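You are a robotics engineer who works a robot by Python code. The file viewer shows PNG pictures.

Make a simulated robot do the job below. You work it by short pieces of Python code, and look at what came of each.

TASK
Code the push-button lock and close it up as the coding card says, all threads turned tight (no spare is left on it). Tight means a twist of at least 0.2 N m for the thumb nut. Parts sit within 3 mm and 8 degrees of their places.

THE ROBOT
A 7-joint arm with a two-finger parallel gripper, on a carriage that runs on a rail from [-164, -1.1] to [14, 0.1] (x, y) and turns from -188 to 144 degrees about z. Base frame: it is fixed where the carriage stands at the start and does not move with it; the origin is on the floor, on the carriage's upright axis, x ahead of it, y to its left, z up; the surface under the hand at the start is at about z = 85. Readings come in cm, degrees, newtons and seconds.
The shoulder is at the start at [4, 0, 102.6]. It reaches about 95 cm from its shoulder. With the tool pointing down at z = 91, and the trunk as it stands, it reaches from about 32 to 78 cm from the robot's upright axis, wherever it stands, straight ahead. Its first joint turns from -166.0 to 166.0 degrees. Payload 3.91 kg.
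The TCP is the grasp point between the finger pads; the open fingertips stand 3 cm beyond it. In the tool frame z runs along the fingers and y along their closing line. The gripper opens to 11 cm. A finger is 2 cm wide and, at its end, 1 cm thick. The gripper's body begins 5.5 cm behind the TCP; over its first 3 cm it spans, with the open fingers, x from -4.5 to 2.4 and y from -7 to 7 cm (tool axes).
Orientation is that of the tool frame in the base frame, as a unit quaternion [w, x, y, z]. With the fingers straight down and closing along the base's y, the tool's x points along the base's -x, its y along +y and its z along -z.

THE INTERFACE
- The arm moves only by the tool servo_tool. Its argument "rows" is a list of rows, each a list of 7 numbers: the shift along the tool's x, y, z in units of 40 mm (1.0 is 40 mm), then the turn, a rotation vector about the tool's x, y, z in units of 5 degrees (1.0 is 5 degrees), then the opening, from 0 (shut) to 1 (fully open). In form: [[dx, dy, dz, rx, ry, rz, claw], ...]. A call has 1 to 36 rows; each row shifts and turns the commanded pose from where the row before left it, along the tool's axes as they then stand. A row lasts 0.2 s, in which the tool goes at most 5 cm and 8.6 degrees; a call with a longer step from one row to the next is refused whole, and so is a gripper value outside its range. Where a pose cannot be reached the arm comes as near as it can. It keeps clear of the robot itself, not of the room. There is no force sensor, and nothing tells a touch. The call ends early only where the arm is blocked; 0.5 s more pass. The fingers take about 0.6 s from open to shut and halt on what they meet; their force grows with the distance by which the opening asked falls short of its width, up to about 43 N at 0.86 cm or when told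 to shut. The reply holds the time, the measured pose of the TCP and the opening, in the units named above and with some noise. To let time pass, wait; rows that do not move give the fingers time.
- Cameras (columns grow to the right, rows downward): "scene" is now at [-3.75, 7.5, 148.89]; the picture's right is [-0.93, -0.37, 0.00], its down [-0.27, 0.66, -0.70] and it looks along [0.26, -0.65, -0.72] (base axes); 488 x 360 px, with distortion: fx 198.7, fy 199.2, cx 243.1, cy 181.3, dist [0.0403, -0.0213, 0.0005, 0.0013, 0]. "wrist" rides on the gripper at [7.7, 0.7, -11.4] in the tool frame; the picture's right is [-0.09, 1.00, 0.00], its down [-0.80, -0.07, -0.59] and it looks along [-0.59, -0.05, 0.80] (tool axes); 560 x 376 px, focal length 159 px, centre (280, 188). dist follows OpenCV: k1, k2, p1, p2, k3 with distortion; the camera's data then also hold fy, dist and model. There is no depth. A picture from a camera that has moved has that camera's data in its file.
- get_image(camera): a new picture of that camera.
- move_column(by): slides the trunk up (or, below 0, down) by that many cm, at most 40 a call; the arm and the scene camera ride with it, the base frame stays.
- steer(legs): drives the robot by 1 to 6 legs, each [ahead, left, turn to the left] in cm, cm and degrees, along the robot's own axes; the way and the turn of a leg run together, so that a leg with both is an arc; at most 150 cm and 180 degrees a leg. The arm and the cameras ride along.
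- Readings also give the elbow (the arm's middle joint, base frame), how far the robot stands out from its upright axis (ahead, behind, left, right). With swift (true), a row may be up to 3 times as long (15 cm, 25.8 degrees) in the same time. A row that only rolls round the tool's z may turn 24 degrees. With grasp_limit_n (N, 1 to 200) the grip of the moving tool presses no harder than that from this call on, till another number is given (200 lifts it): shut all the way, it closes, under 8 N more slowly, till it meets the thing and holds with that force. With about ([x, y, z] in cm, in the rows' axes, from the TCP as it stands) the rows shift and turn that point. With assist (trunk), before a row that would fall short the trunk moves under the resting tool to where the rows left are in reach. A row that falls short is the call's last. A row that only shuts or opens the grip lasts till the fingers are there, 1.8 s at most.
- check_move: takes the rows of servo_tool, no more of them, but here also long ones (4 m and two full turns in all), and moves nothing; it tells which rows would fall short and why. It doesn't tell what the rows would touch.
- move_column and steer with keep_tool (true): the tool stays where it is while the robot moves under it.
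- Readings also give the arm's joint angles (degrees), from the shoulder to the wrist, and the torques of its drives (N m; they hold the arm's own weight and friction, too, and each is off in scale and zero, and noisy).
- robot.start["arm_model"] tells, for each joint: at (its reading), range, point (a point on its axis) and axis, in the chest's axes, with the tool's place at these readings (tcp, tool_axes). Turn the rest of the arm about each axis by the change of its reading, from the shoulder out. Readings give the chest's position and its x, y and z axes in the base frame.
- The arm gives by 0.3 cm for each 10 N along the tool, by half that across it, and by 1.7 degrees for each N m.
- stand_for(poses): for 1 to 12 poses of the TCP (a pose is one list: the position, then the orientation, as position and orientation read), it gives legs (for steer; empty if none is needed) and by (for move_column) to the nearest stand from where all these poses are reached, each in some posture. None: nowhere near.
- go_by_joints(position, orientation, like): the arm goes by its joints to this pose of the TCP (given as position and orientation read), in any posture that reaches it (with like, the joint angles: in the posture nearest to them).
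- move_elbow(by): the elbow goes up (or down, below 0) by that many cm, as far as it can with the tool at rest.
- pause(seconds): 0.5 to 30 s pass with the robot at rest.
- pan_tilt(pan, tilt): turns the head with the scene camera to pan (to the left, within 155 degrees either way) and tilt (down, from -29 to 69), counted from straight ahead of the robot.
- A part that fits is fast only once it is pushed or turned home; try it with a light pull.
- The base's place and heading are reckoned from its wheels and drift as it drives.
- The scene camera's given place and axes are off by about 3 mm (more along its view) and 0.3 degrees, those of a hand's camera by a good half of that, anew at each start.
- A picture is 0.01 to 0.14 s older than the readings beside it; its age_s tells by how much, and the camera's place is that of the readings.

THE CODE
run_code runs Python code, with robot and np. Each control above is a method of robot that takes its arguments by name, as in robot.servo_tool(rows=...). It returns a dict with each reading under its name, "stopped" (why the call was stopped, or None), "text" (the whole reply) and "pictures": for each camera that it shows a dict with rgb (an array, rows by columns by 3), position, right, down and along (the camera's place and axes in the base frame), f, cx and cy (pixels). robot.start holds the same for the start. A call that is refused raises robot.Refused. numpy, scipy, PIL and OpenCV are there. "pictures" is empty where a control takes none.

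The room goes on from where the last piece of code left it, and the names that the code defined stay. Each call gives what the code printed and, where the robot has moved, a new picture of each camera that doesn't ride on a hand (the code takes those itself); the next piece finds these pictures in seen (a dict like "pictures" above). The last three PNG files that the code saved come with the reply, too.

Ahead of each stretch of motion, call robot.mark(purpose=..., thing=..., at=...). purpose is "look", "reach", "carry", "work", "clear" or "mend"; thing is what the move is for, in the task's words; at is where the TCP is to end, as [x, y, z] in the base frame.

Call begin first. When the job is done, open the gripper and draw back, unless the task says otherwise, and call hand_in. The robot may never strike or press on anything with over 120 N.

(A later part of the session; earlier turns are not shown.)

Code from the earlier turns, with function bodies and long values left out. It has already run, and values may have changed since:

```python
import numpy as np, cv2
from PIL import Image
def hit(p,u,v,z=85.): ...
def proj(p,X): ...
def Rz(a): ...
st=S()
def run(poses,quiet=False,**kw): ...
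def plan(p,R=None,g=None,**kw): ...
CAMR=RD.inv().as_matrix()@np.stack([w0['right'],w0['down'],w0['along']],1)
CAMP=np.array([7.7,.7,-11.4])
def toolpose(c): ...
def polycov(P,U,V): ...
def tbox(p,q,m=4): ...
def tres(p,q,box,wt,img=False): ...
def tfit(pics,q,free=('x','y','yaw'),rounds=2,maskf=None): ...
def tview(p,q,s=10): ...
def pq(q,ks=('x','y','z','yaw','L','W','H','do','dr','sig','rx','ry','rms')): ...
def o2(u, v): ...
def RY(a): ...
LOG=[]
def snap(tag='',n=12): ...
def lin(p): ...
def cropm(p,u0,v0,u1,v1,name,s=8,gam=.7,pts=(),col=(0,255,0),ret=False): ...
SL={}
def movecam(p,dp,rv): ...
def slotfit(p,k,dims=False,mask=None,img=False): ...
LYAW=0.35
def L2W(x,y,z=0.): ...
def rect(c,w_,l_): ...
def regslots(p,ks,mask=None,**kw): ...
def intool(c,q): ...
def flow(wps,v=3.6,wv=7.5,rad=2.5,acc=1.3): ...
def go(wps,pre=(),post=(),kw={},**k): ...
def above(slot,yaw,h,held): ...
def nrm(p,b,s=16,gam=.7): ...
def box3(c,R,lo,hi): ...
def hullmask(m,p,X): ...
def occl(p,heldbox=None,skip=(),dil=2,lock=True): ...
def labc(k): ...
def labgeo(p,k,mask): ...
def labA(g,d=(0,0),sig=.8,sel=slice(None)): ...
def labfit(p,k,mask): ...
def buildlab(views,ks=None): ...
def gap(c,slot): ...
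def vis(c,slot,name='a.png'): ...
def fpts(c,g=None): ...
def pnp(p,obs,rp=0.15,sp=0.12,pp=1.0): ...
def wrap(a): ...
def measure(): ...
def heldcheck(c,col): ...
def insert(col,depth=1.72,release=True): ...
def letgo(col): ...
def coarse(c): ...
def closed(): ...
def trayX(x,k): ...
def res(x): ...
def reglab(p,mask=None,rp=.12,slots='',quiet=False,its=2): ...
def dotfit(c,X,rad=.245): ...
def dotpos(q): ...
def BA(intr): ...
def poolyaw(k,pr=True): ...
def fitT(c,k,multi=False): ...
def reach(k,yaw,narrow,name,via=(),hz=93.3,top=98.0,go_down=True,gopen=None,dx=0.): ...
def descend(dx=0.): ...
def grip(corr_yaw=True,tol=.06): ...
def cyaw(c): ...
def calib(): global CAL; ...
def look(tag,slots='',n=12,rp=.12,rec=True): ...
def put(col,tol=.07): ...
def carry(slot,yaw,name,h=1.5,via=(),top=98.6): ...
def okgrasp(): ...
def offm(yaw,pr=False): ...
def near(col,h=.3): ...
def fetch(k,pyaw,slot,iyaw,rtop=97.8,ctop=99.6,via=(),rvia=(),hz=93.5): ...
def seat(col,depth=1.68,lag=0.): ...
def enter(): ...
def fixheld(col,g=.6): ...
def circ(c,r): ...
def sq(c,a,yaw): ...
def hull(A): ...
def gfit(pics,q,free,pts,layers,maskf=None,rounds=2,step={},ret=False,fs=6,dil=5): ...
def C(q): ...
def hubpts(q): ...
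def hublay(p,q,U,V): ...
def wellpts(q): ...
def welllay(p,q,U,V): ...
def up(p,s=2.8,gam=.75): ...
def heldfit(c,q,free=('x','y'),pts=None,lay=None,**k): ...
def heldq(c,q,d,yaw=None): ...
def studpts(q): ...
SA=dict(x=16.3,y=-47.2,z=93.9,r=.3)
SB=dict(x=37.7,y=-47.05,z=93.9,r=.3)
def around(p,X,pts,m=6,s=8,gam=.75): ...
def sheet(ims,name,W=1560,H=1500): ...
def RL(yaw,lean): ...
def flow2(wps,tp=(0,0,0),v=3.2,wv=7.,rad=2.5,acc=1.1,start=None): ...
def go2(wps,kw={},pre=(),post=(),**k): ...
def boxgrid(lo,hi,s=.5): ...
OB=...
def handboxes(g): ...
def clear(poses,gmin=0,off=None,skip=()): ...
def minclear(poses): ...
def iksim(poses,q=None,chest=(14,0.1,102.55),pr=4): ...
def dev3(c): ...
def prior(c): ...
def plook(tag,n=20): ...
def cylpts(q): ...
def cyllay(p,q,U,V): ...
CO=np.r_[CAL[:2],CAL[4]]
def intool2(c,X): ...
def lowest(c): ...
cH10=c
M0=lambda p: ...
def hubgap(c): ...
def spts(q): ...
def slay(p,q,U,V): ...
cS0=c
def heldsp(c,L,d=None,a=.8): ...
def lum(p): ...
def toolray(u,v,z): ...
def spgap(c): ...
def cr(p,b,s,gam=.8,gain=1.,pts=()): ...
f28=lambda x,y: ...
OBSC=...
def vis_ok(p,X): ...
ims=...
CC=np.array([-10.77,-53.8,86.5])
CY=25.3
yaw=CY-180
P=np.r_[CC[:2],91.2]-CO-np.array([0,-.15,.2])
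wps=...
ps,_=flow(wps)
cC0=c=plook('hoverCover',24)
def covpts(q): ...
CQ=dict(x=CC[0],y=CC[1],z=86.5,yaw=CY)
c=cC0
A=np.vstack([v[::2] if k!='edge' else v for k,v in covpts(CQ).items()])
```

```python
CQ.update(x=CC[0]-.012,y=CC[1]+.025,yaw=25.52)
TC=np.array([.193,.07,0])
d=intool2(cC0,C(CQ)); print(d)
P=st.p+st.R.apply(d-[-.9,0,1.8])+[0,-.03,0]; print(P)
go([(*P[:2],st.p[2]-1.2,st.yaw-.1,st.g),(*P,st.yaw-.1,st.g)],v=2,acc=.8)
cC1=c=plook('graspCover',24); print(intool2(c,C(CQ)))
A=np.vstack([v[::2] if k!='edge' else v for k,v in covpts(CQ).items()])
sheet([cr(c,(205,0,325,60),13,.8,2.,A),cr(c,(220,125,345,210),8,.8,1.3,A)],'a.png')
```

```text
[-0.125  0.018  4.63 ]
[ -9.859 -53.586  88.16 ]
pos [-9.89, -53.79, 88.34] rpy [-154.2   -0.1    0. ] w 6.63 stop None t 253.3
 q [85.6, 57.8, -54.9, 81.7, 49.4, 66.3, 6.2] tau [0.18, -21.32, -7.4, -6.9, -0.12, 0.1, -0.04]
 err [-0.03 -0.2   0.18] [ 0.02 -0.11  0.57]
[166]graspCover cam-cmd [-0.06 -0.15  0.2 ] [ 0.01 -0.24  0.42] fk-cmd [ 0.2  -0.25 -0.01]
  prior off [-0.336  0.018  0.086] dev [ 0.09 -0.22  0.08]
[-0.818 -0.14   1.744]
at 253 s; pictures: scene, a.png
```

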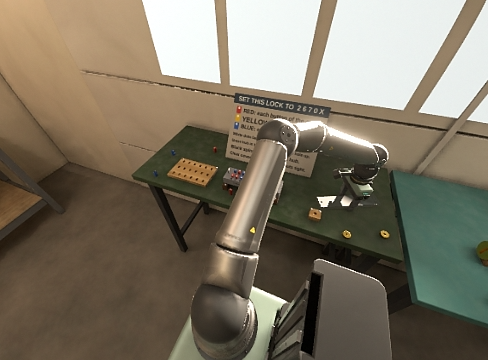

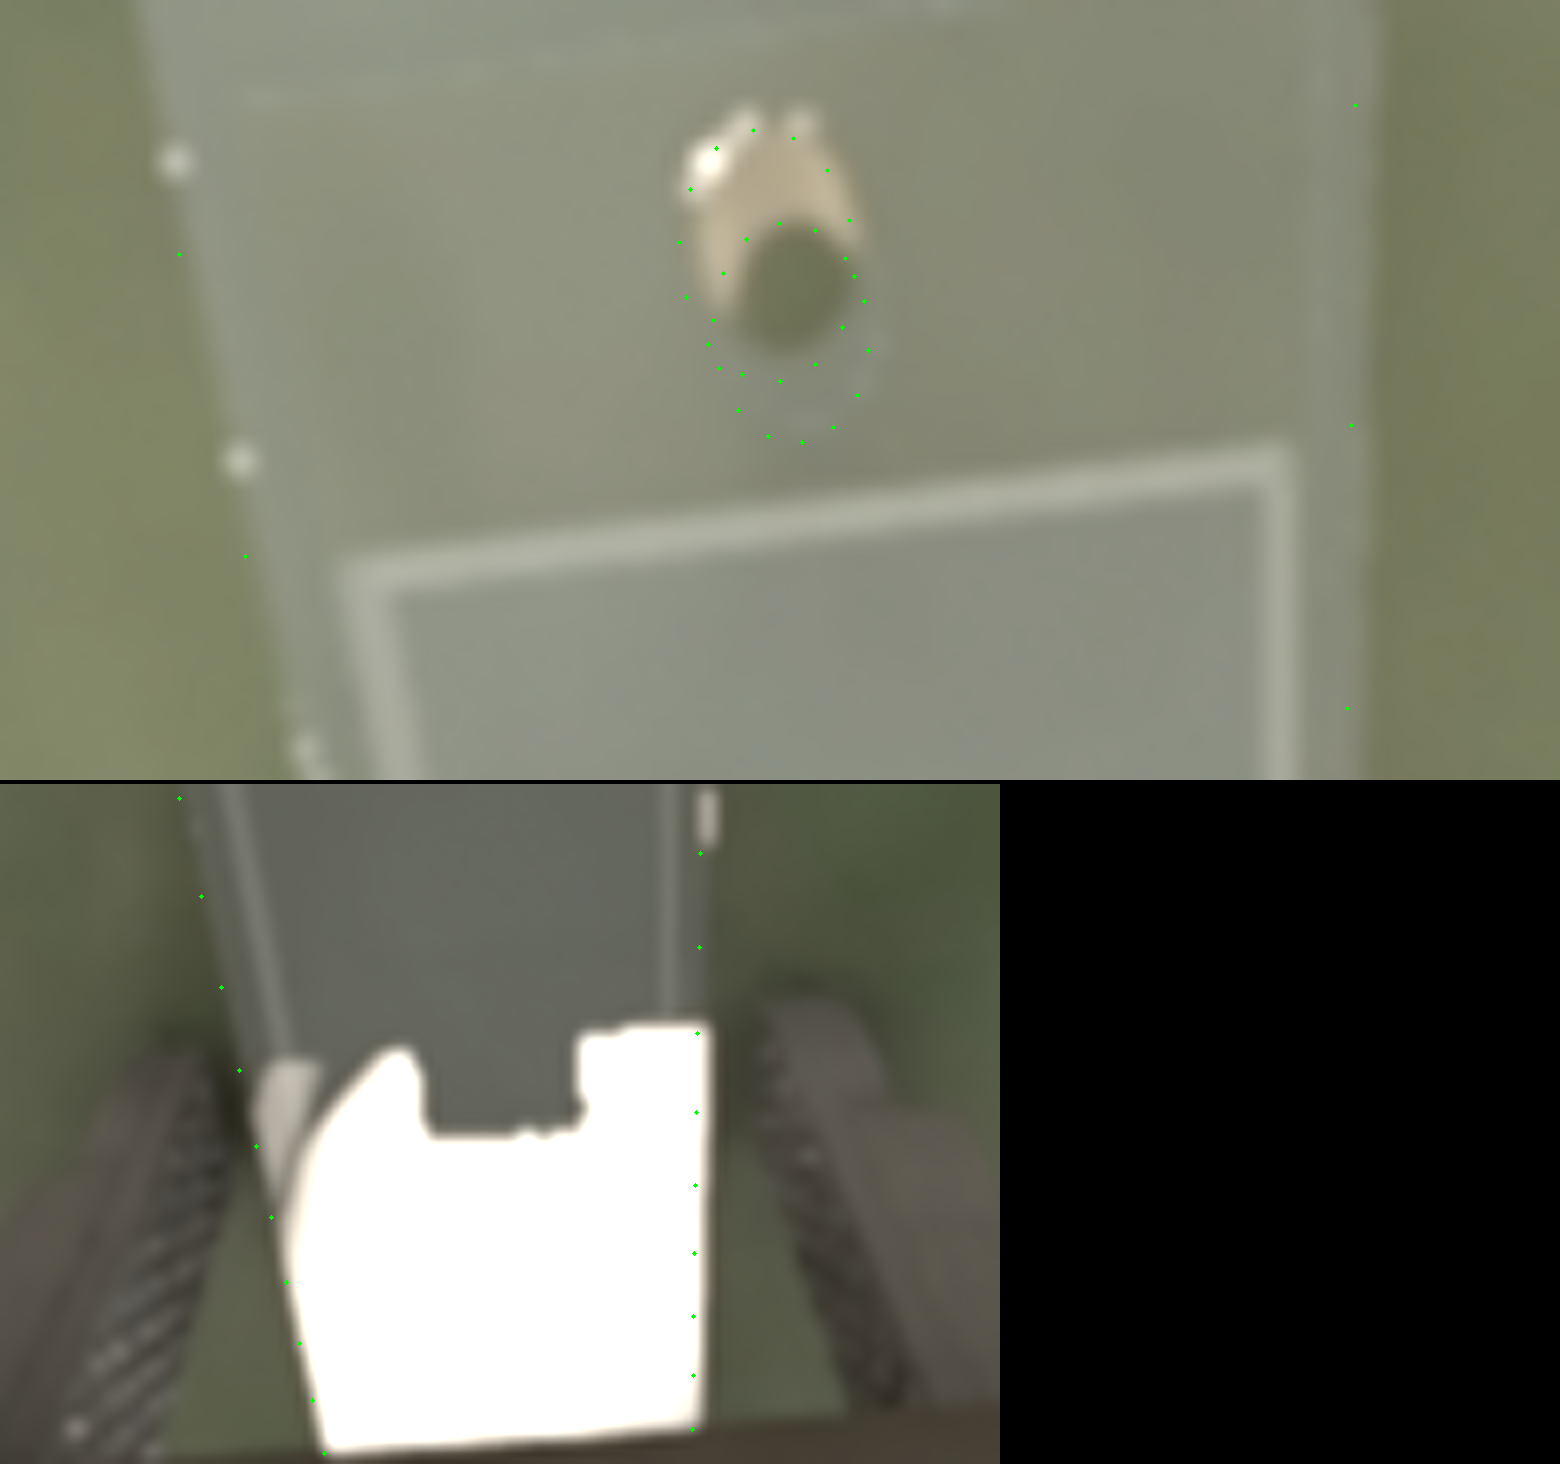

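```python
run([(st.p,st.R,0.)],grasp_limit_n=22)
cC2=c=plook('closedCover',24)
robot.mark(purpose='carry',thing='clear cover',at=[27.9,-47.1,94.15])
run(plan(st.p+[0,0,1.6],n=3))
cC3=c=plook('liftCover',24)
sheet([cr(p,(205,0,325,60),12,.8,2.) for p in(cC2,cC3)],'a.png')
Image.fromarray(up(cC3)).save('b.png')
```

```text
pos [-9.91, -53.77, 88.34] rpy [-154.8   -0.1   -0.1] w 5.16 stop None t 254.4
 q [85.6, 57.8, -55.0, 81.7, 49.4, 66.3, 6.7] tau [-0.59, -20.81, -7.02, -7.06, -0.11, 0.16, -0.05]
 err [-0.05 -0.18  0.18] [-0.09 -0.14 -0.02]
[167]closedCover cam-cmd [ 0.02 -0.17  0.13] [-0.07 -0.29 -0.02] fk-cmd [ 0.13 -0.22  0.04]
  prior off [-0.378  0.038  0.107] dev [ 0.04 -0.2   0.11]
pos [-9.73, -53.92, 89.94] rpy [-154.8   -0.1   -0.1] w 5.18 stop None t 255.3
 q [85.2, 56.5, -55.7, 81.3, 48.3, 67.7, 7.4] tau [-0.51, -20.15, -7.04, -7.54, -0.14, 0.23, 0.03]
 err [ 0.13 -0.33  0.18] [-0.09 -0.14 -0.02]
[168]liftCover cam-cmd [ 0.18 -0.12  0.15] [-0.09 -0.29 -0.08] fk-cmd [ 0.28 -0.24  0.1 ]
  prior off [-0.232 -0.038  0.134] dev [ 0.2  -0.29  0.14]
at 255 s; pictures: scene, a.png, b.png
```

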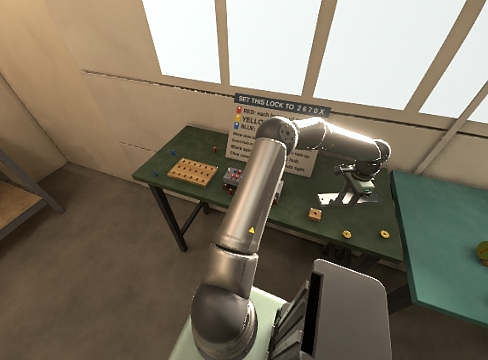

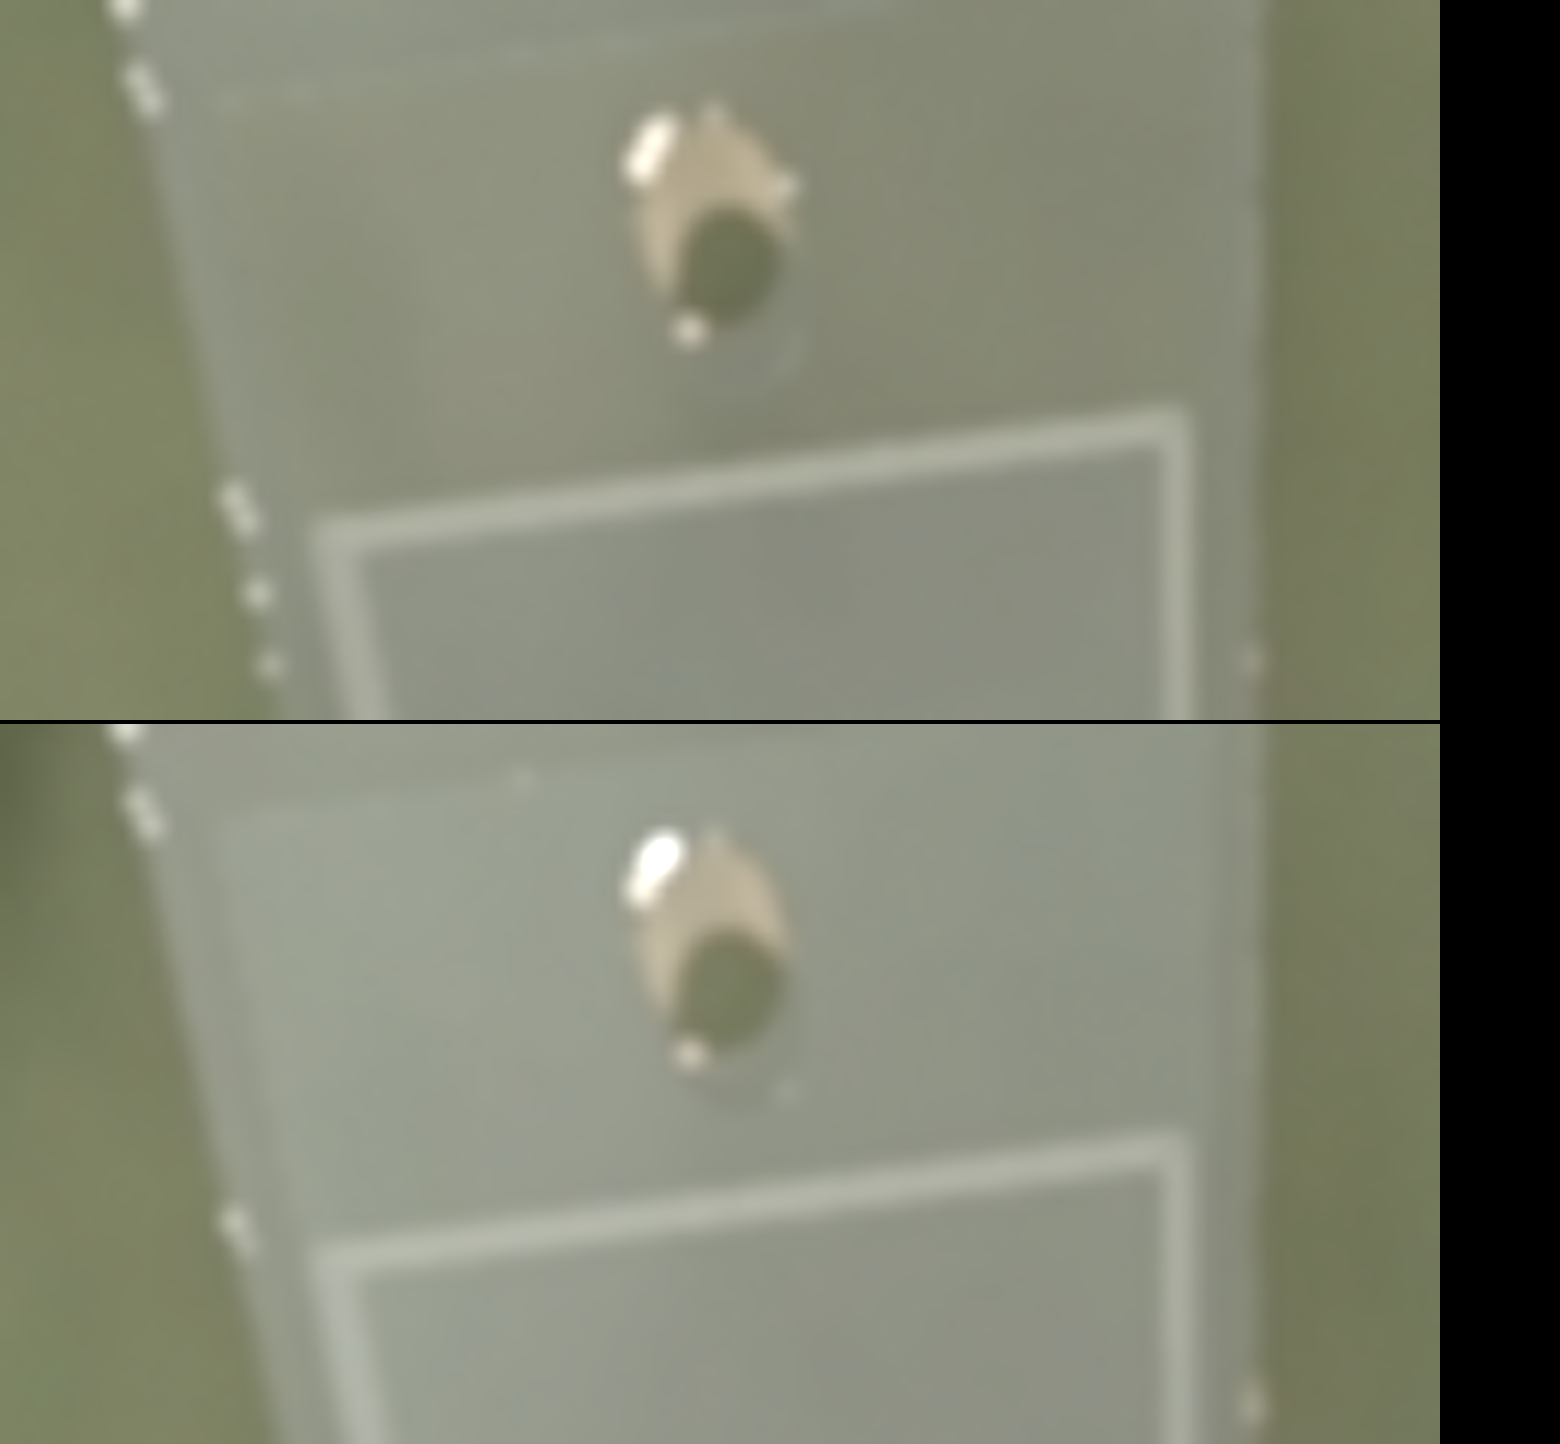

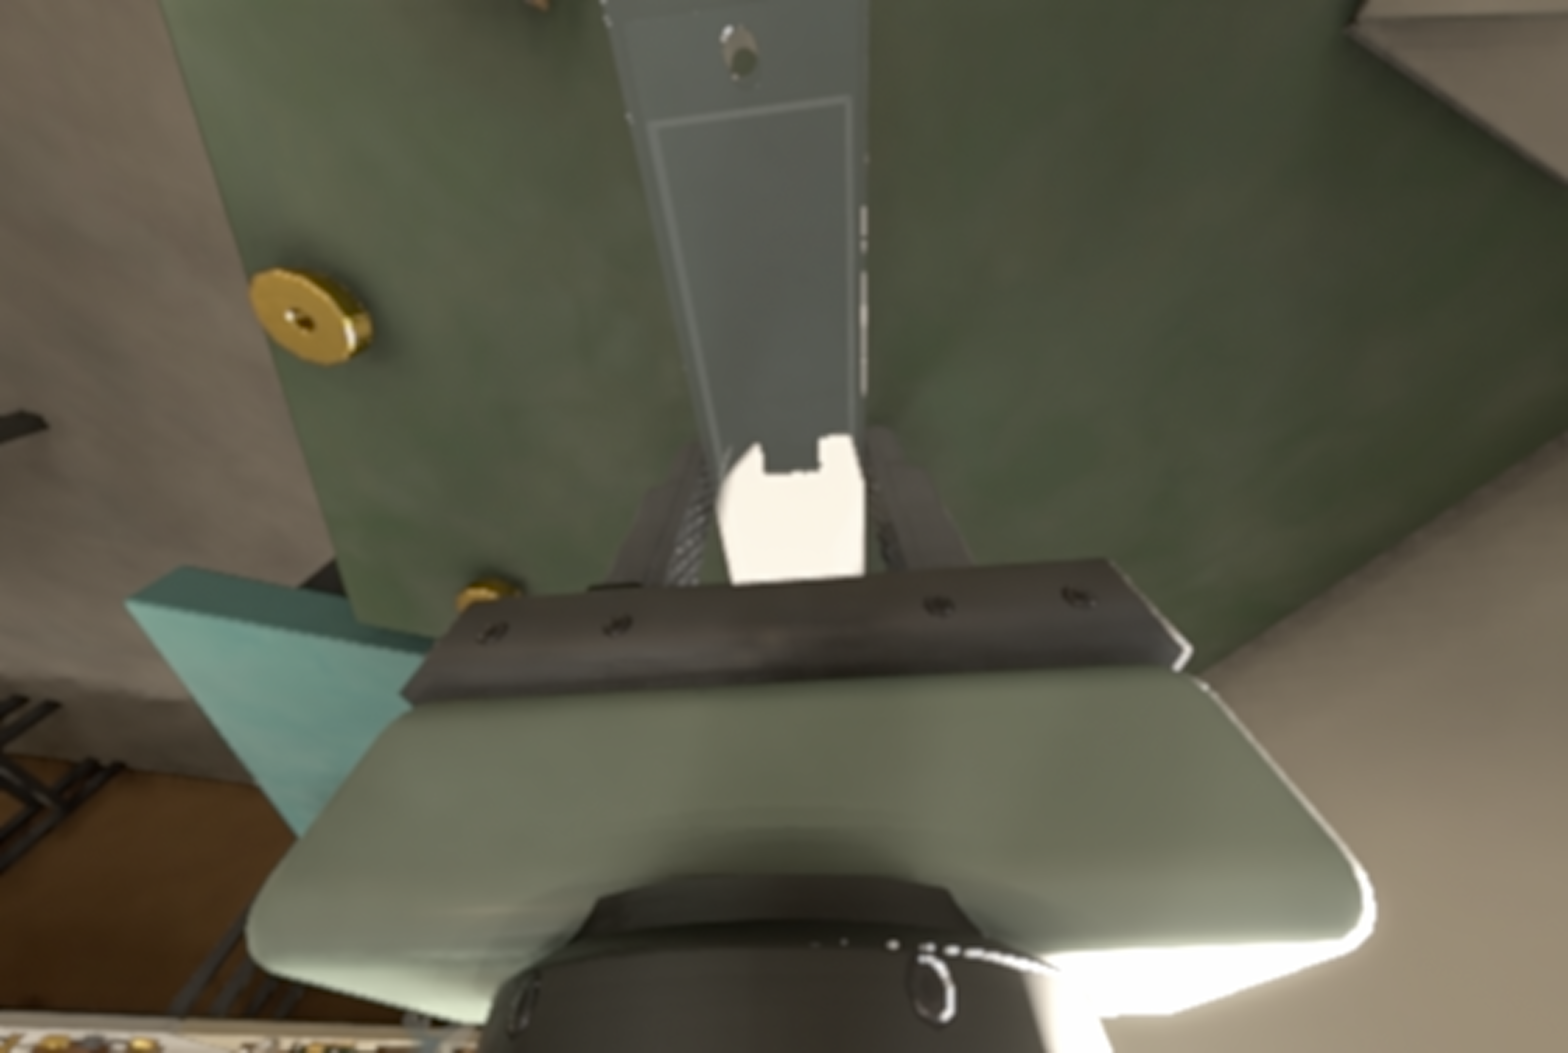

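```python
def toolray(u,v,z):
    d=CAMR@np.array([(u-280)/158.9,(v-188)/158.9,1.]); return CAMP+d*(z-CAMP[2])/d[2]
def toolproj(X):
    d=(np.atleast_2d(X)-CAMP)@CAMR; return np.c_[280+158.9*d[:,0]/d[:,2],188+158.9*d[:,1]/d[:,2]]
from scipy.ndimage import map_coordinates
def framelines(c,z=1.78,xs=np.arange(1.2,8.7,.25),pr=True):
    I=c['f32'].mean(2); out=[]
    for s_ in(1,-1):
        ys=s_*2.33+.07+np.arange(-.3,.301,.01); Y=[]
        for x in xs:
            uv=np.stack([toolproj(np.c_[ys*0+x+dx,ys,ys*0+z]) for dx in(-.08,0,.08)]); pr_=map_coordinates(I,[uv[...,1],uv[...,0]],order=3).mean(0)
            k=np.argmax(pr_[12:-12])+12; w_=slice(k-9,k+10); a=np.polyfit(ys[w_]-ys[k],pr_[w_],2); Y.append(ys[k]-a[1]/2/a[0] if a[0]<0 else np.nan)
        Y=np.array(Y); ok=np.isfinite(Y)
        for it in range(3): f=np.polyfit(xs[ok],Y[ok],1); r=Y-np.polyval(f,xs); ok=np.abs(r)<max(2.5*np.nanstd(r[ok]),.01)
        out.append(f)
        if pr: print(' side',s_,f.round(4),np.nanstd(r[ok]).round(4),ok.sum())
    xs_=8.9+np.arange(-.35,.351,.01); X=[]; yy=np.arange(-1.8,1.9,.3)
    for y in yy:
        uv=toolproj(np.c_[xs_,xs_*0+y,xs_*0+z]); pr_=map_coordinates(I,[uv[:,1],uv[:,0]],order=3); k=np.argmax(pr_[8:-8])+8; w_=slice(k-6,k+7); a=np.polyfit(xs_[w_]-xs_[k],pr_[w_],2); X.append(xs_[k]-a[1]/2/a[0])
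    g=np.polyfit(yy,X,1); m=(out[0]+out[1])/2; wd=out[0]-out[1]
    print(' centre y0 %.3f slope %.2f deg; width %.3f (+%.4f/cm); end x %.3f slope %.2f'%(m[1],np.degrees(m[0]),wd[1],wd[0],g[1],np.degrees(g[0])))
    return m,wd,g
print(toolray(262,40,1.78),toolray(232.5,45,1.78),toolray(303,35,1.78))
for p in(cC1,cC2,cC3): framelines(p)
def ehpts(q): return np.r_[circ(C(q),q['r']),circ(C(q)-[0,0,q['H']],q['r'])]
def ehlay(p,q,U,V):
    P=proj(p,ehpts(q)); a=polycov(P[:28],U,V); b=polycov(P[28:],U,V); ab=np.minimum(a,b); return [a-ab,ab,b-ab],np.maximum(a,b)
for c in(cC2,cC3):
    pt,Rt=toolpose(c); X=pt+Rt.apply([10.1,.07,1.78])
    q,ims=gfit([c],dict(x=X[0],y=X[1],z=X[2],r=.38,H=1.45),('x','y','r','H'),ehpts,ehlay,maskf=lambda p:1-cv2.dilate((p['f32'][...,2]/1.5>22).astype(np.uint8),np.ones((3,3),np.uint8))*1.,ret=True,rounds=3)
    print(Rt.inv().apply(C(q)-pt))
sheet([cv2.resize(ims[0],None,fx=3,fy=3)],'a.png')
```

```text
[ 9.273 -0.27   1.78 ] [ 9.208 -2.126  1.78 ] [9.276 2.225 1.78 ]
 side 1 [0.029 2.231] 0.1881 30
 side -1 [-0.001 -2.113] 0.0024 30
 centre y0 0.059 slope 0.80 deg; width 4.344 (+0.0292/cm); end x 9.112 slope 0.04
 side 1 [0.001 2.43 ] 0.1877 29
 side -1 [-0.008 -2.057] 0.0022 29
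 centre y0 0.186 slope -0.20 deg; width 4.486 (+0.0096/cm); end x 9.099 slope 1.26
 side 1 [-0.002  2.45 ] 0.1849 29
 side -1 [-0.008 -2.065] 0.0022 30
 centre y0 0.192 slope -0.28 deg; width 4.515 (+0.0057/cm); end x 9.106 slope 0.95
  fit {'x': -1.01, 'y': -49.2, 'z': 86.53, 'r': 0.35, 'H': 1.42, 'rms': 1.91}
[10.191 -0.011  1.78 ]
  fit {'x': -0.86, 'y': -49.28, 'z': 88.15, 'r': 0.35, 'H': 1.41, 'rms': 1.47}
[10.192 -0.021  1.78 ]
at 255 s; pictures: a.png
```

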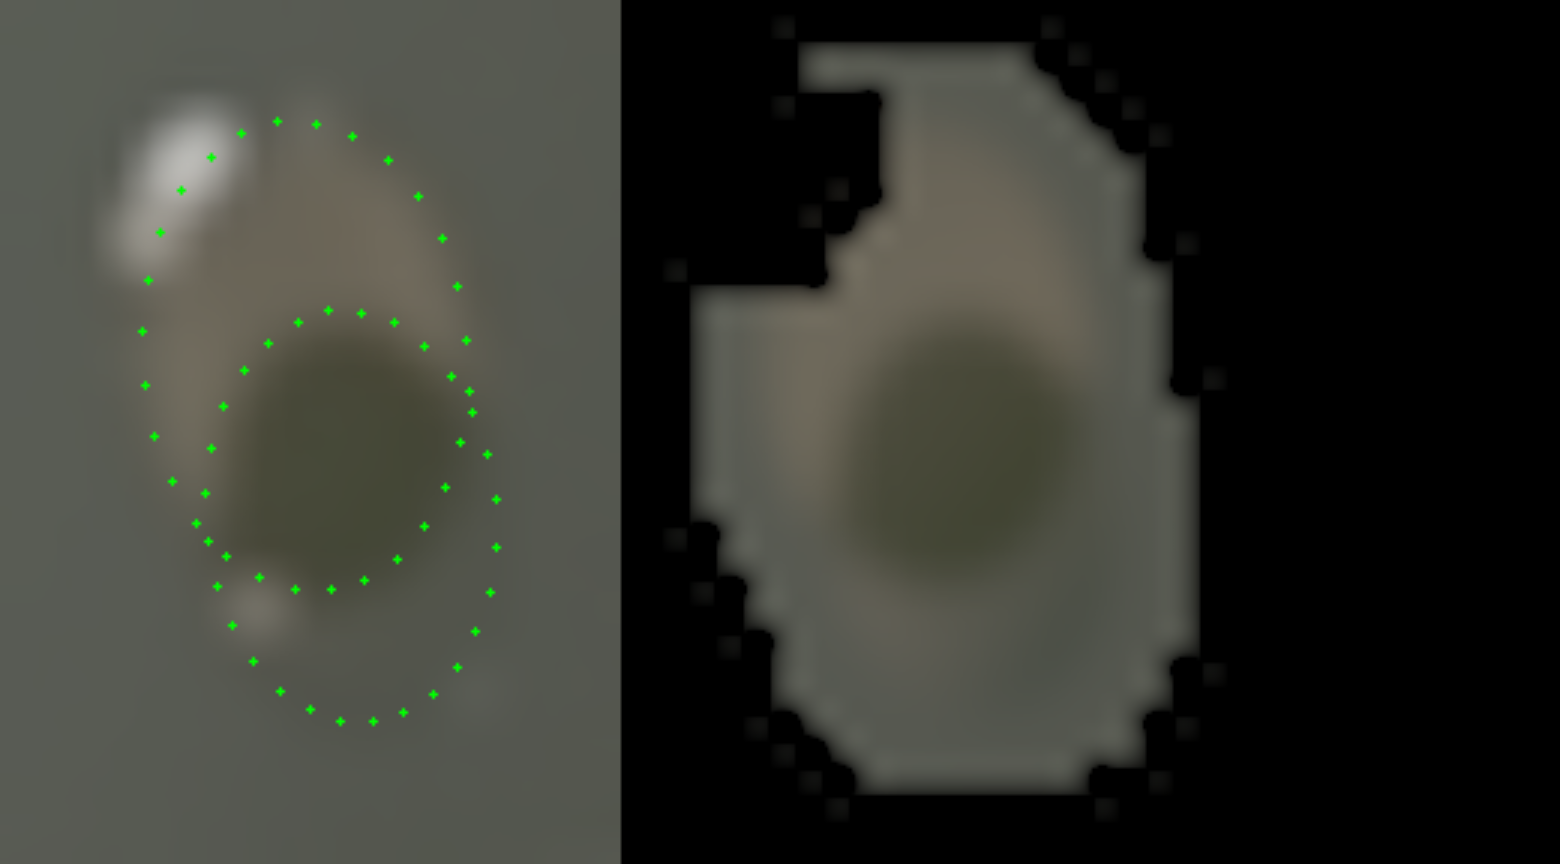

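```python
def framelines(c,z=1.78,xs=np.arange(1.2,8.9,.2),pr=True,y0=(2.24,-2.1),ch=None):
    I=c['f32'].mean(2) if ch is None else ch; out=[]
    for yc in y0:
        ys=yc+np.arange(-.18,.181,.01); Y=[]
        for x in xs:
            uv=np.stack([toolproj(np.c_[ys*0+x+dx,ys,ys*0+z]) for dx in(-.06,0,.06)]); pr_=map_coordinates(I,[uv[...,1],uv[...,0]],order=3).mean(0)
            k=np.argmax(pr_[6:-6])+6; w_=slice(k-6,k+7); a=np.polyfit(ys[w_]-ys[k],pr_[w_],2); Y.append(ys[k]-a[1]/2/a[0] if a[0]<0 and abs(a[1]/2/a[0])<.04 else np.nan)
        Y=np.array(Y); ok=np.isfinite(Y)
        for it in range(4): f=np.polyfit(xs[ok],Y[ok],1); r=Y-np.polyval(f,xs); ok=np.abs(r)<max(2*np.nanstd(r[ok]),.008)
        out.append(f)
        if pr: print(' side',f.round(4),np.nanstd(r[ok]).round(4),ok.sum())
    xs_=9.25+np.arange(-.15,.151,.005); X=[]; yy=np.arange(-1.8,1.9,.3)
    for y in yy:
        uv=toolproj(np.c_[xs_,xs_*0+y,xs_*0+z]); pr_=map_coordinates(I,[uv[:,1],uv[:,0]],order=3); k=np.argmax(pr_[8:-8])+8; w_=slice(k-8,k+9); a=np.polyfit(xs_[w_]-xs_[k],pr_[w_],2); X.append(xs_[k]-a[1]/2/a[0])
    g=np.polyfit(yy,X,1); m=(out[0]+out[1])/2; wd=out[0]-out[1]
    print(' centre y0 %.3f slope %.2f deg; width %.3f (%+.4f/cm); end x %.3f slope %.2f'%(m[1],np.degrees(m[0]),wd[1],wd[0],g[1],np.degrees(g[0])))
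    return m,wd,g
for p in(cC1,cC2,cC3): framelines(p)
# outer edges
def edgeprof(c,x,z=1.78):
    ys=np.arange(-3,3.2,.01); uv=np.stack([toolproj(np.c_[ys*0+x+dx,ys,ys*0+z]) for dx in np.arange(-.3,.31,.1)]); I=c['f32'][...,2]-c['f32'][...,1]
    pr_=map_coordinates(cv2.GaussianBlur(I,(0,0),.5),[uv[...,1],uv[...,0]],order=3).mean(0); g=np.gradient(pr_)
    return ys[np.argmax(g[:80])],ys[-90+np.argmin(g[-90:])]
for x in(2,4,6,8,10): a,b=edgeprof(cC3,x); print(x,round(a,2),round(b,2),round((a+b)/2,3),round(b-a,2))
```

```text
side [0.003 2.205] 0.0018 32
 side [-0.001 -2.114] 0.0026 39
 centre y0 0.046 slope 0.08 deg; width 4.320 (+0.0038/cm); end x 9.267 slope 0.06
 side [-0.007  2.269] 0.0056 35
 side [-0.008 -2.058] 0.0026 38
 centre y0 0.105 slope -0.45 deg; width 4.327 (+0.0007/cm); end x 9.264 slope 0.53
 side [-0.009  2.283] 0.0036 31
 side [-0.007 -2.067] 0.0019 38
 centre y0 0.108 slope -0.46 deg; width 4.350 (-0.0010/cm); end x 9.267 slope 0.53
2 -2.59 2.69 0.05 5.28
4 -2.59 2.55 -0.02 5.14
6 -2.6 2.65 0.025 5.25
8 -2.61 2.63 0.01 5.24
10 -2.63 2.62 -0.005 5.25
at 255 s; pictures: none, as the robot has not moved
```

```python
HE=np.array([10.19,-.02,3.2]); HW=HE+[-21.52,.0082*21.52,0]; HBIG=HE+[-16.91,.0082*16.91,-1.1]
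STB=L2W(8.01,0,0)*[1,1,0]+[0,0,93.4]; STA=L2W(-13.5,0,0)*[1,1,0]+[0,0,93.4]; print(STA,STB)
yaw=-180.15
P=STB-RY(yaw).apply(HE)-np.array([-.36,.17,0]); P[2]=98.3; print(P)
wps=[(*st.p[:2],93.5,st.yaw,0),(2,-51.3,99.9,-168,0),(12,-48.3,100.1,-178,0),(*P[:2],100.1,yaw,0),(*P,yaw,0)]
ps,_=flow(wps,v=3.2,rad=1.5)
lo,hi=np.array([-12.3,-2.7,1.7]),np.array([11.2,2.8,3.25]); out={}
for p,R,g in ps[:-3]:
    for k,X in OB.items():
        if k=='cover': continue
        Y=R.inv().apply(X-p); out[k]=min(out.get(k,99),round(float(np.linalg.norm(np.maximum(np.maximum(lo-Y,Y-hi),0),axis=1).min()),1))
print(out); print(np.array([p for p,R,g in ps[-6:]]).round(2))
if min(out.values())>.5:
    go(wps,v=3.2,rad=1.5)
    cC4=c=look('hoverCov',n=24,rec=False)
    Image.fromarray(up(c)).save('a.png')
```

```text
[ 16.3   -47.182  93.4  ] [ 37.81  -47.051  93.4  ]
[ 27.98  -47.214  98.3  ]
{'lock': 5.8, 'tumb': 4.9, 'studA': 3.0, 'studB': 3.8, 'foot': 8.8, 'spindle': 0.8, 'block': 1.8, 'card': 11.9, 'nut1': 9.8, 'nut2': 10.4, 'hub': 4.9}
[[ 17.79 -47.91 100.1 ]
 [ 20.89 -47.7  100.1 ]
 [ 23.99 -47.49 100.1 ]
 [ 26.91 -47.29 100.08]
 [ 27.98 -47.21  98.91]
 [ 27.98 -47.21  98.3 ]]
pos [27.94, -47.41, 98.32] rpy [-179.9   -0.2    0.1] w 5.18 stop None t 259.1
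 q [26.3, 43.7, -74.6, 104.9, 45.7, 68.9, 64.0] tau [-0.42, -14.5, -7.22, -7.91, -0.15, 0.1, -0.08]
 err [-0.04 -0.2   0.02] [ 0.11 -0.23  0.26]
[169]hoverCov cam-cmd [-0.08 -0.04 -0.09] [ 0.05 -0.27  0.09] fk-cmd [ 0.05 -0.09 -0.09]
reg 1623|tray0 [-0.385  0.217 -0.007 -0.011  0.039 -0.155] rms 0.064
  off [-0.467  0.198 -0.096] prior [-0.39   0.183 -0.021] [ 0.04 -0.23 -0.06]
at 259 s; pictures: scene, a.png
```

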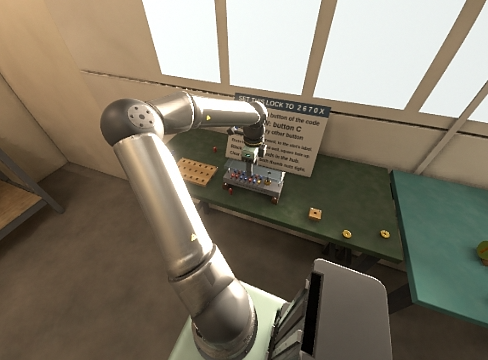

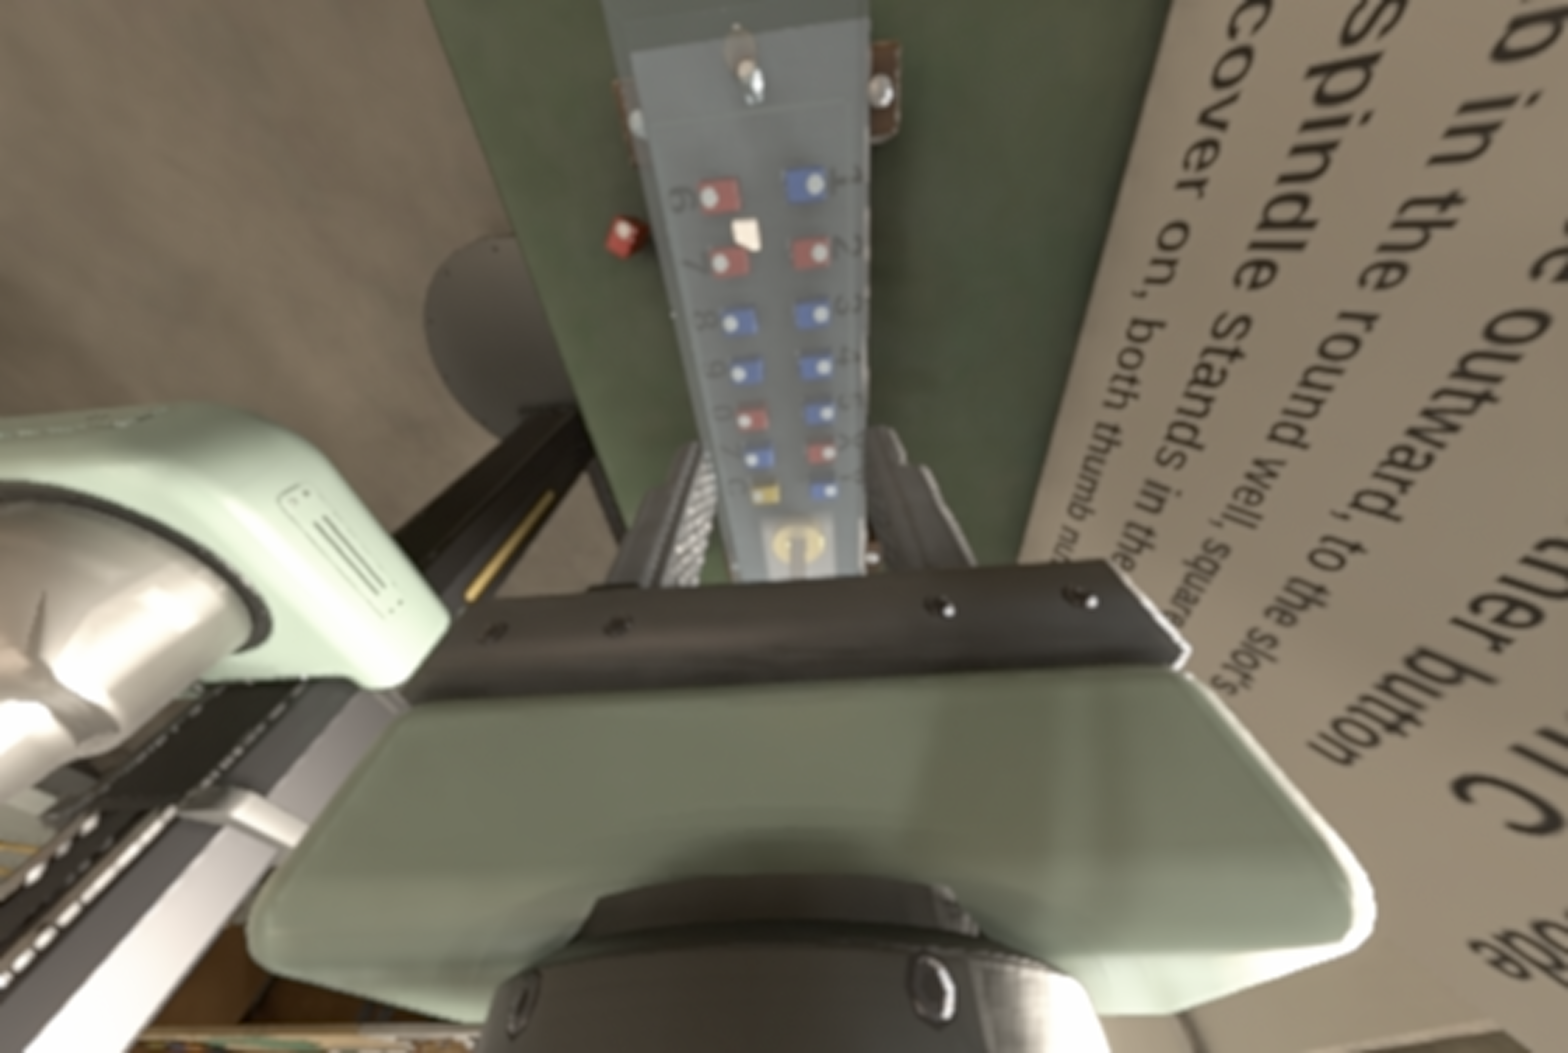

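```python
KEYS=list('16273849'+'50XZYC'); DOT={}
vw=list(range(114,120))+list(range(124,131))+[134]+list(range(150,155))+list(range(159,165))
for k in KEYS:
    X0=SL[k]+Rz(LYAW).apply([0,.32 if k in'67890ZC' else -.32,0])+[0,0,1.0]; Ps=[]
    for i in vw:
        p=LOG[i]
        if (k=='Z' and i<120) or (k=='Y' and i<131) or not p.get('reg'): continue
        u,v=proj(p,X0)[0]
        if not(10<v<150 and 100<u<460): continue
        if i<131 and v>120: continue
        o=dotfit(p,X0)
        if o and o[1]<.09 and o[2]<3: Ps.append(hit(p,*o[0],91.9))
    if Ps: DOT[k]=np.median(Ps,0); print(k,len(Ps),(DOT[k]-X0).round(3),np.std(Ps,0).round(3))
    else: print(k,'none')
def dotfit2(c,X,rad=.245):
    o=dict(c); G=((c['f32']/255)**2.2).min(2); return dotfit(c,X,rad)
def regdots(c,rp=.15,labs=True):
    c1_=c
    for it in range(2):
        obs=[];nm=''
        for k in DOT:
            o=dotfit(c1_,DOT[k])
            if o and o[1]<.09 and o[2]<2.5: obs.append((DOT[k],o[0]));nm+=k
        c1_,x,e=pnp(c,obs,rp=rp,sp=.1)
    print('dots',nm,x.round(3),'rms',e.std().round(3)); c1_['e']=e; return c1_
def covgap(c):
    pt,Rt=toolpose(c); a=pt+Rt.apply(HE)-STB; b=pt+Rt.apply(HW)-STA; s_=pt+Rt.apply(HBIG)-[20.93,-47.1,95.85]
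    print(' E',a.round(3),' W',b.round(3),' big',s_.round(3),' yaw err',round(np.degrees((a[1]-b[1])/21.5),2)); return a,b
covgap(cC4); cd=regdots(cC4); covgap(cd); print(cd['e'].round(2).T)
```

```text
1 6 [-0.013  0.043  0.   ] [0.003 0.003 0.   ]
6 6 [-0.026  0.03   0.   ] [0.003 0.002 0.   ]
2 13 [0.019 0.002 0.   ] [0.002 0.006 0.   ]
7 13 [0.042 0.008 0.   ] [0.004 0.004 0.   ]
3 18 [-0.018  0.053  0.   ] [0.005 0.007 0.   ]
8 22 [-0.013 -0.016  0.   ] [0.004 0.004 0.   ]
4 22 [-0.034  0.034  0.   ] [0.004 0.004 0.   ]
9 20 [ 0.031 -0.017  0.   ] [0.005 0.004 0.   ]
5 13 [-0.034 -0.007  0.   ] [0.004 0.003 0.   ]
0 13 [-0.047  0.055  0.   ] [0.006 0.003 0.   ]
X 12 [ 0.021 -0.004  0.   ] [0.003 0.006 0.   ]
Z 12 [0.027 0.003 0.   ] [0.004 0.006 0.   ]
Y 12 [-0.036  0.001  0.   ] [0.004 0.005 0.   ]
C 12 [-0.014  0.     0.   ] [0.008 0.007 0.   ]
 E [-0.095  0.018  1.644]  W [-0.105  0.053  1.559]  big [-0.129 -0.009  0.227]  yaw err -0.09
dots 1627384950XZYC [-0.025 -0.01   0.065 -0.033 -0.08  -0.039] rms 0.051
 E [-0.098 -0.002  1.712]  W [-0.109  0.048  1.597]  big [-0.135 -0.017  0.272]  yaw err -0.13
[[ 0.05 -0.02 -0.08  0.03  0.01  0.03  0.03  0.03 -0.03 -0.02 -0.1   0.05 -0.06  0.06]
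 [-0.06  0.02 -0.1   0.03  0.02  0.04  0.05 -0.03  0.04  0.06  0.07 -0.05 -0.04 -0.06]]
at 259 s; pictures: none, as the robot has not moved
```

```python
def clook(tag):
    c=plook(tag,24); c=regdots(c); LOG[-1]=c; a,b=covgap(c); pt,Rt=toolpose(c); print('  off',(pt-st.p).round(3))
    X=pt+Rt.apply(HE-[0,0,1.42]); pts=np.r_[circ(X,.35)[::2],circ(pt+Rt.apply(HE),.35)[::2]]
    sheet([cr(c,(245,2,285,45),18,.9,1.6),cr(c,(245,2,285,45),18,.9,1.6,np.r_[pts,circ(STB,.27)])],'a.png'); return c,a,b
P=st.p+[.085,-.02,0]
run([(P-[0,0,z],st.R,0) for z in(.08,.25,.6,1.0,1.3,1.38)])
c,a,b=clook('nearCov')
```

```text
pos [28.1, -47.32, 97.11] rpy [-179.9   -0.1    0.1] w 5.18 stop None t 260.4
 q [26.2, 45.1, -74.5, 105.7, 47.5, 68.2, 62.9] tau [-0.36, -14.63, -7.37, -7.33, -0.06, 0.13, -0.07]
 err [ 0.04 -0.09  0.19] [ 0.11 -0.11  0.26]
[170]nearCov cam-cmd [-0.06 -0.06  0.19] [ 0.01 -0.11  0.24] fk-cmd [ 0.15 -0.03  0.17]
  prior off [-0.309  0.26   0.172] dev [ 0.09 -0.06  0.18]
dots 1627384950XZ [-0.056 -0.036  0.04   0.007  0.062 -0.159] rms 0.063
 E [0.073 0.072 0.549]  W [0.062 0.052 0.53 ]  big [ 0.042  0.002 -0.816]  yaw err 0.05
  off [-0.375  0.246  0.22 ]
at 260 s; pictures: scene, a.png
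```

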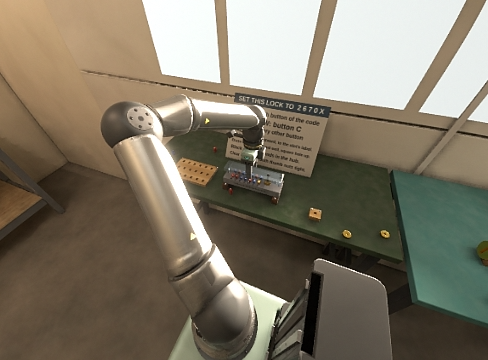

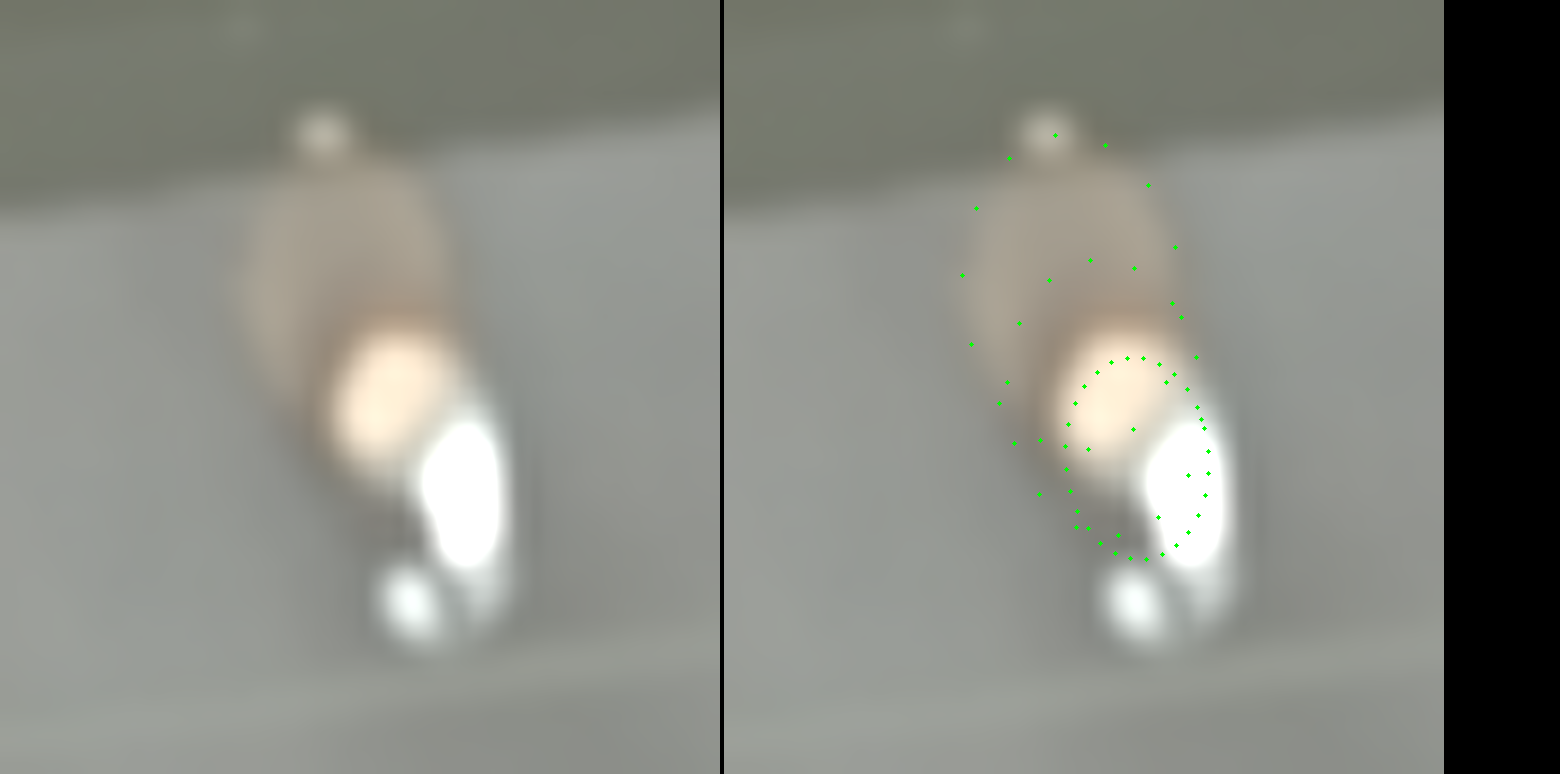

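```python
STB[0]=37.855; STA[0]=16.33
P=st.p+[-.015,-.05,0]
run([(P-[0,0,z],st.R,0) for z in(.15,.3,.33)])
c,a,b=clook('nearCov')
```

```text
pos [27.88, -47.43, 96.84] rpy [-179.9   -0.1    0.1] w 5.18 stop None t 261.1
 q [26.5, 45.3, -74.2, 105.7, 47.7, 67.9, 62.8] tau [-0.27, -14.88, -7.41, -7.22, 0.0, 0.01, -0.09]
 err [-0.17 -0.15  0.25] [ 0.11 -0.11  0.26]
[171]nearCov cam-cmd [-0.06 -0.01  0.34] [-0.   -0.11  0.19] fk-cmd [ 0.1  -0.09  0.25]
  prior off [-0.426  0.204  0.236] dev [-0.04 -0.12  0.25]
dots 1627384950XZ [ 0.059 -0.012 -0.001  0.012  0.074 -0.095] rms 0.066
 E [ 0.006 -0.016  0.241]  W [ 0.011 -0.04   0.229]  big [ 0.02  -0.09  -1.118]  yaw err 0.07
  off [-0.381  0.207  0.246]
at 261 s; pictures: scene, a.png
```

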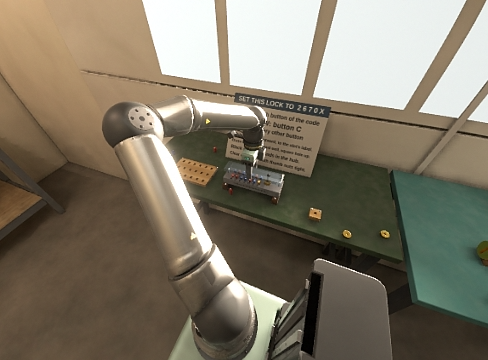

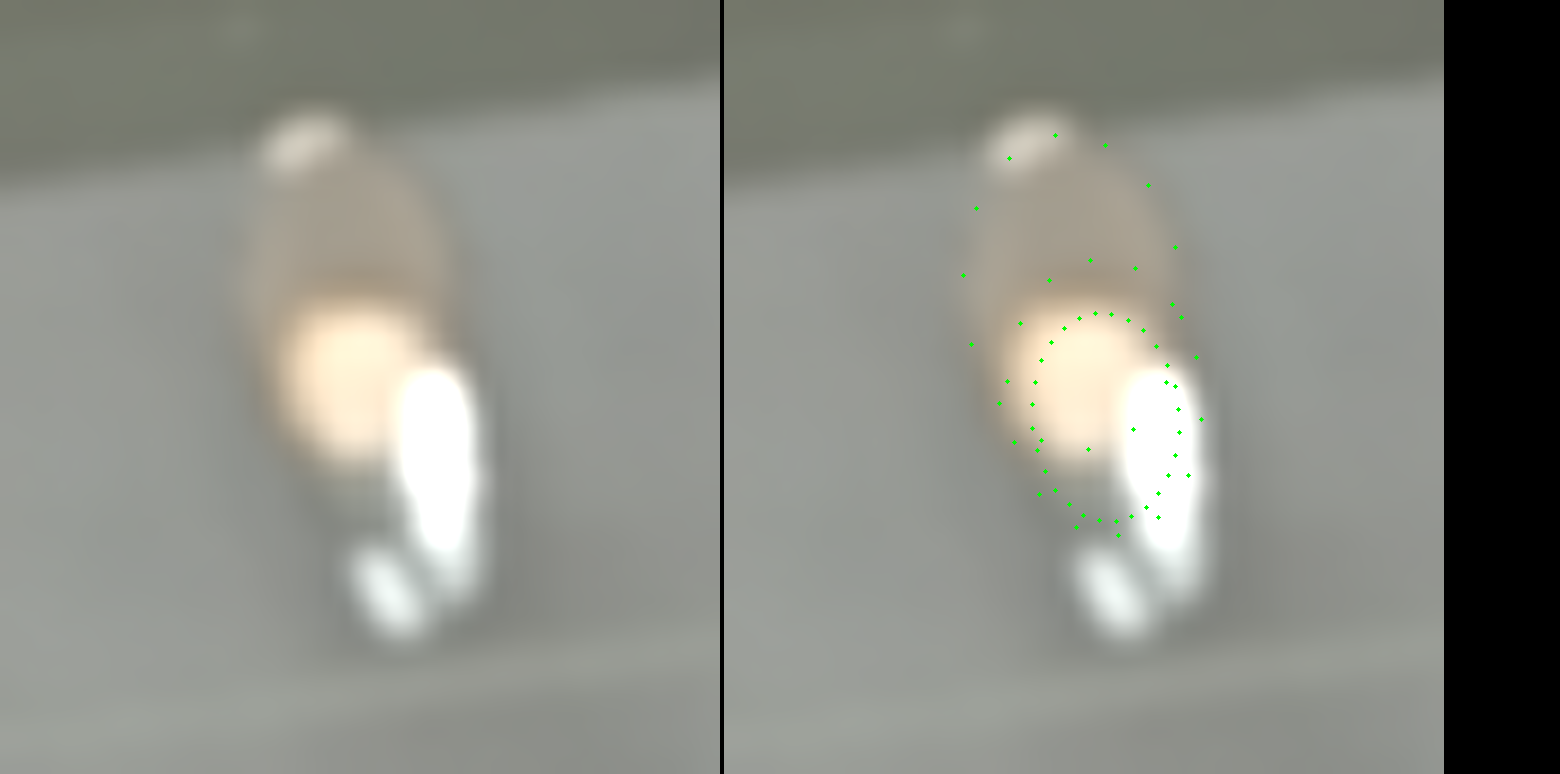

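```python
P=st.p+[.0,.015,0]
run([(P-[0,0,z],st.R,0) for z in(.1,.22,.36,.55,.75)])
c,a,b=clook('enterCov')
def eh(c):
    pt,Rt=toolpose(c); X=pt+Rt.apply(HE-[0,0,1.42]); print('frame',end=''); 
    try: framelines(c,pr=False)
    except Exception as ex: print(ex)
eh(c)
Image.fromarray(up(c)).save('b.png')
```

```text
pos [28.13, -47.45, 96.16] rpy [-179.9   -0.1    0.2] w 5.18 stop None t 262.4
 q [26.9, 45.8, -73.4, 105.9, 48.2, 67.4, 62.6] tau [0.23, -14.83, -6.89, -8.09, 0.22, -0.29, -0.04]
 err [ 0.08 -0.18  0.32] [ 0.23 -0.11  0.26]
[172]enterCov cam-cmd [ 0.17 -0.09  0.16] [ 0.22 -0.19  0.21] fk-cmd [ 0.21 -0.12  0.28]
  prior off [-0.265  0.174  0.279] dev [ 0.14 -0.15  0.3 ]
dots 1627384950XZ [-0.02  -0.016 -0.007 -0.004  0.082 -0.19 ] rms 0.092
 E [ 0.092 -0.027 -0.458]  W [ 0.097 -0.022 -0.5  ]  big [ 0.105 -0.082 -1.841]  yaw err -0.01
  off [-0.299  0.183  0.282]
frame centre y0 0.113 slope -0.50 deg; width 4.364 (-0.0024/cm); end x 9.261 slope 0.46
at 262 s; pictures: scene, a.png, b.png
```

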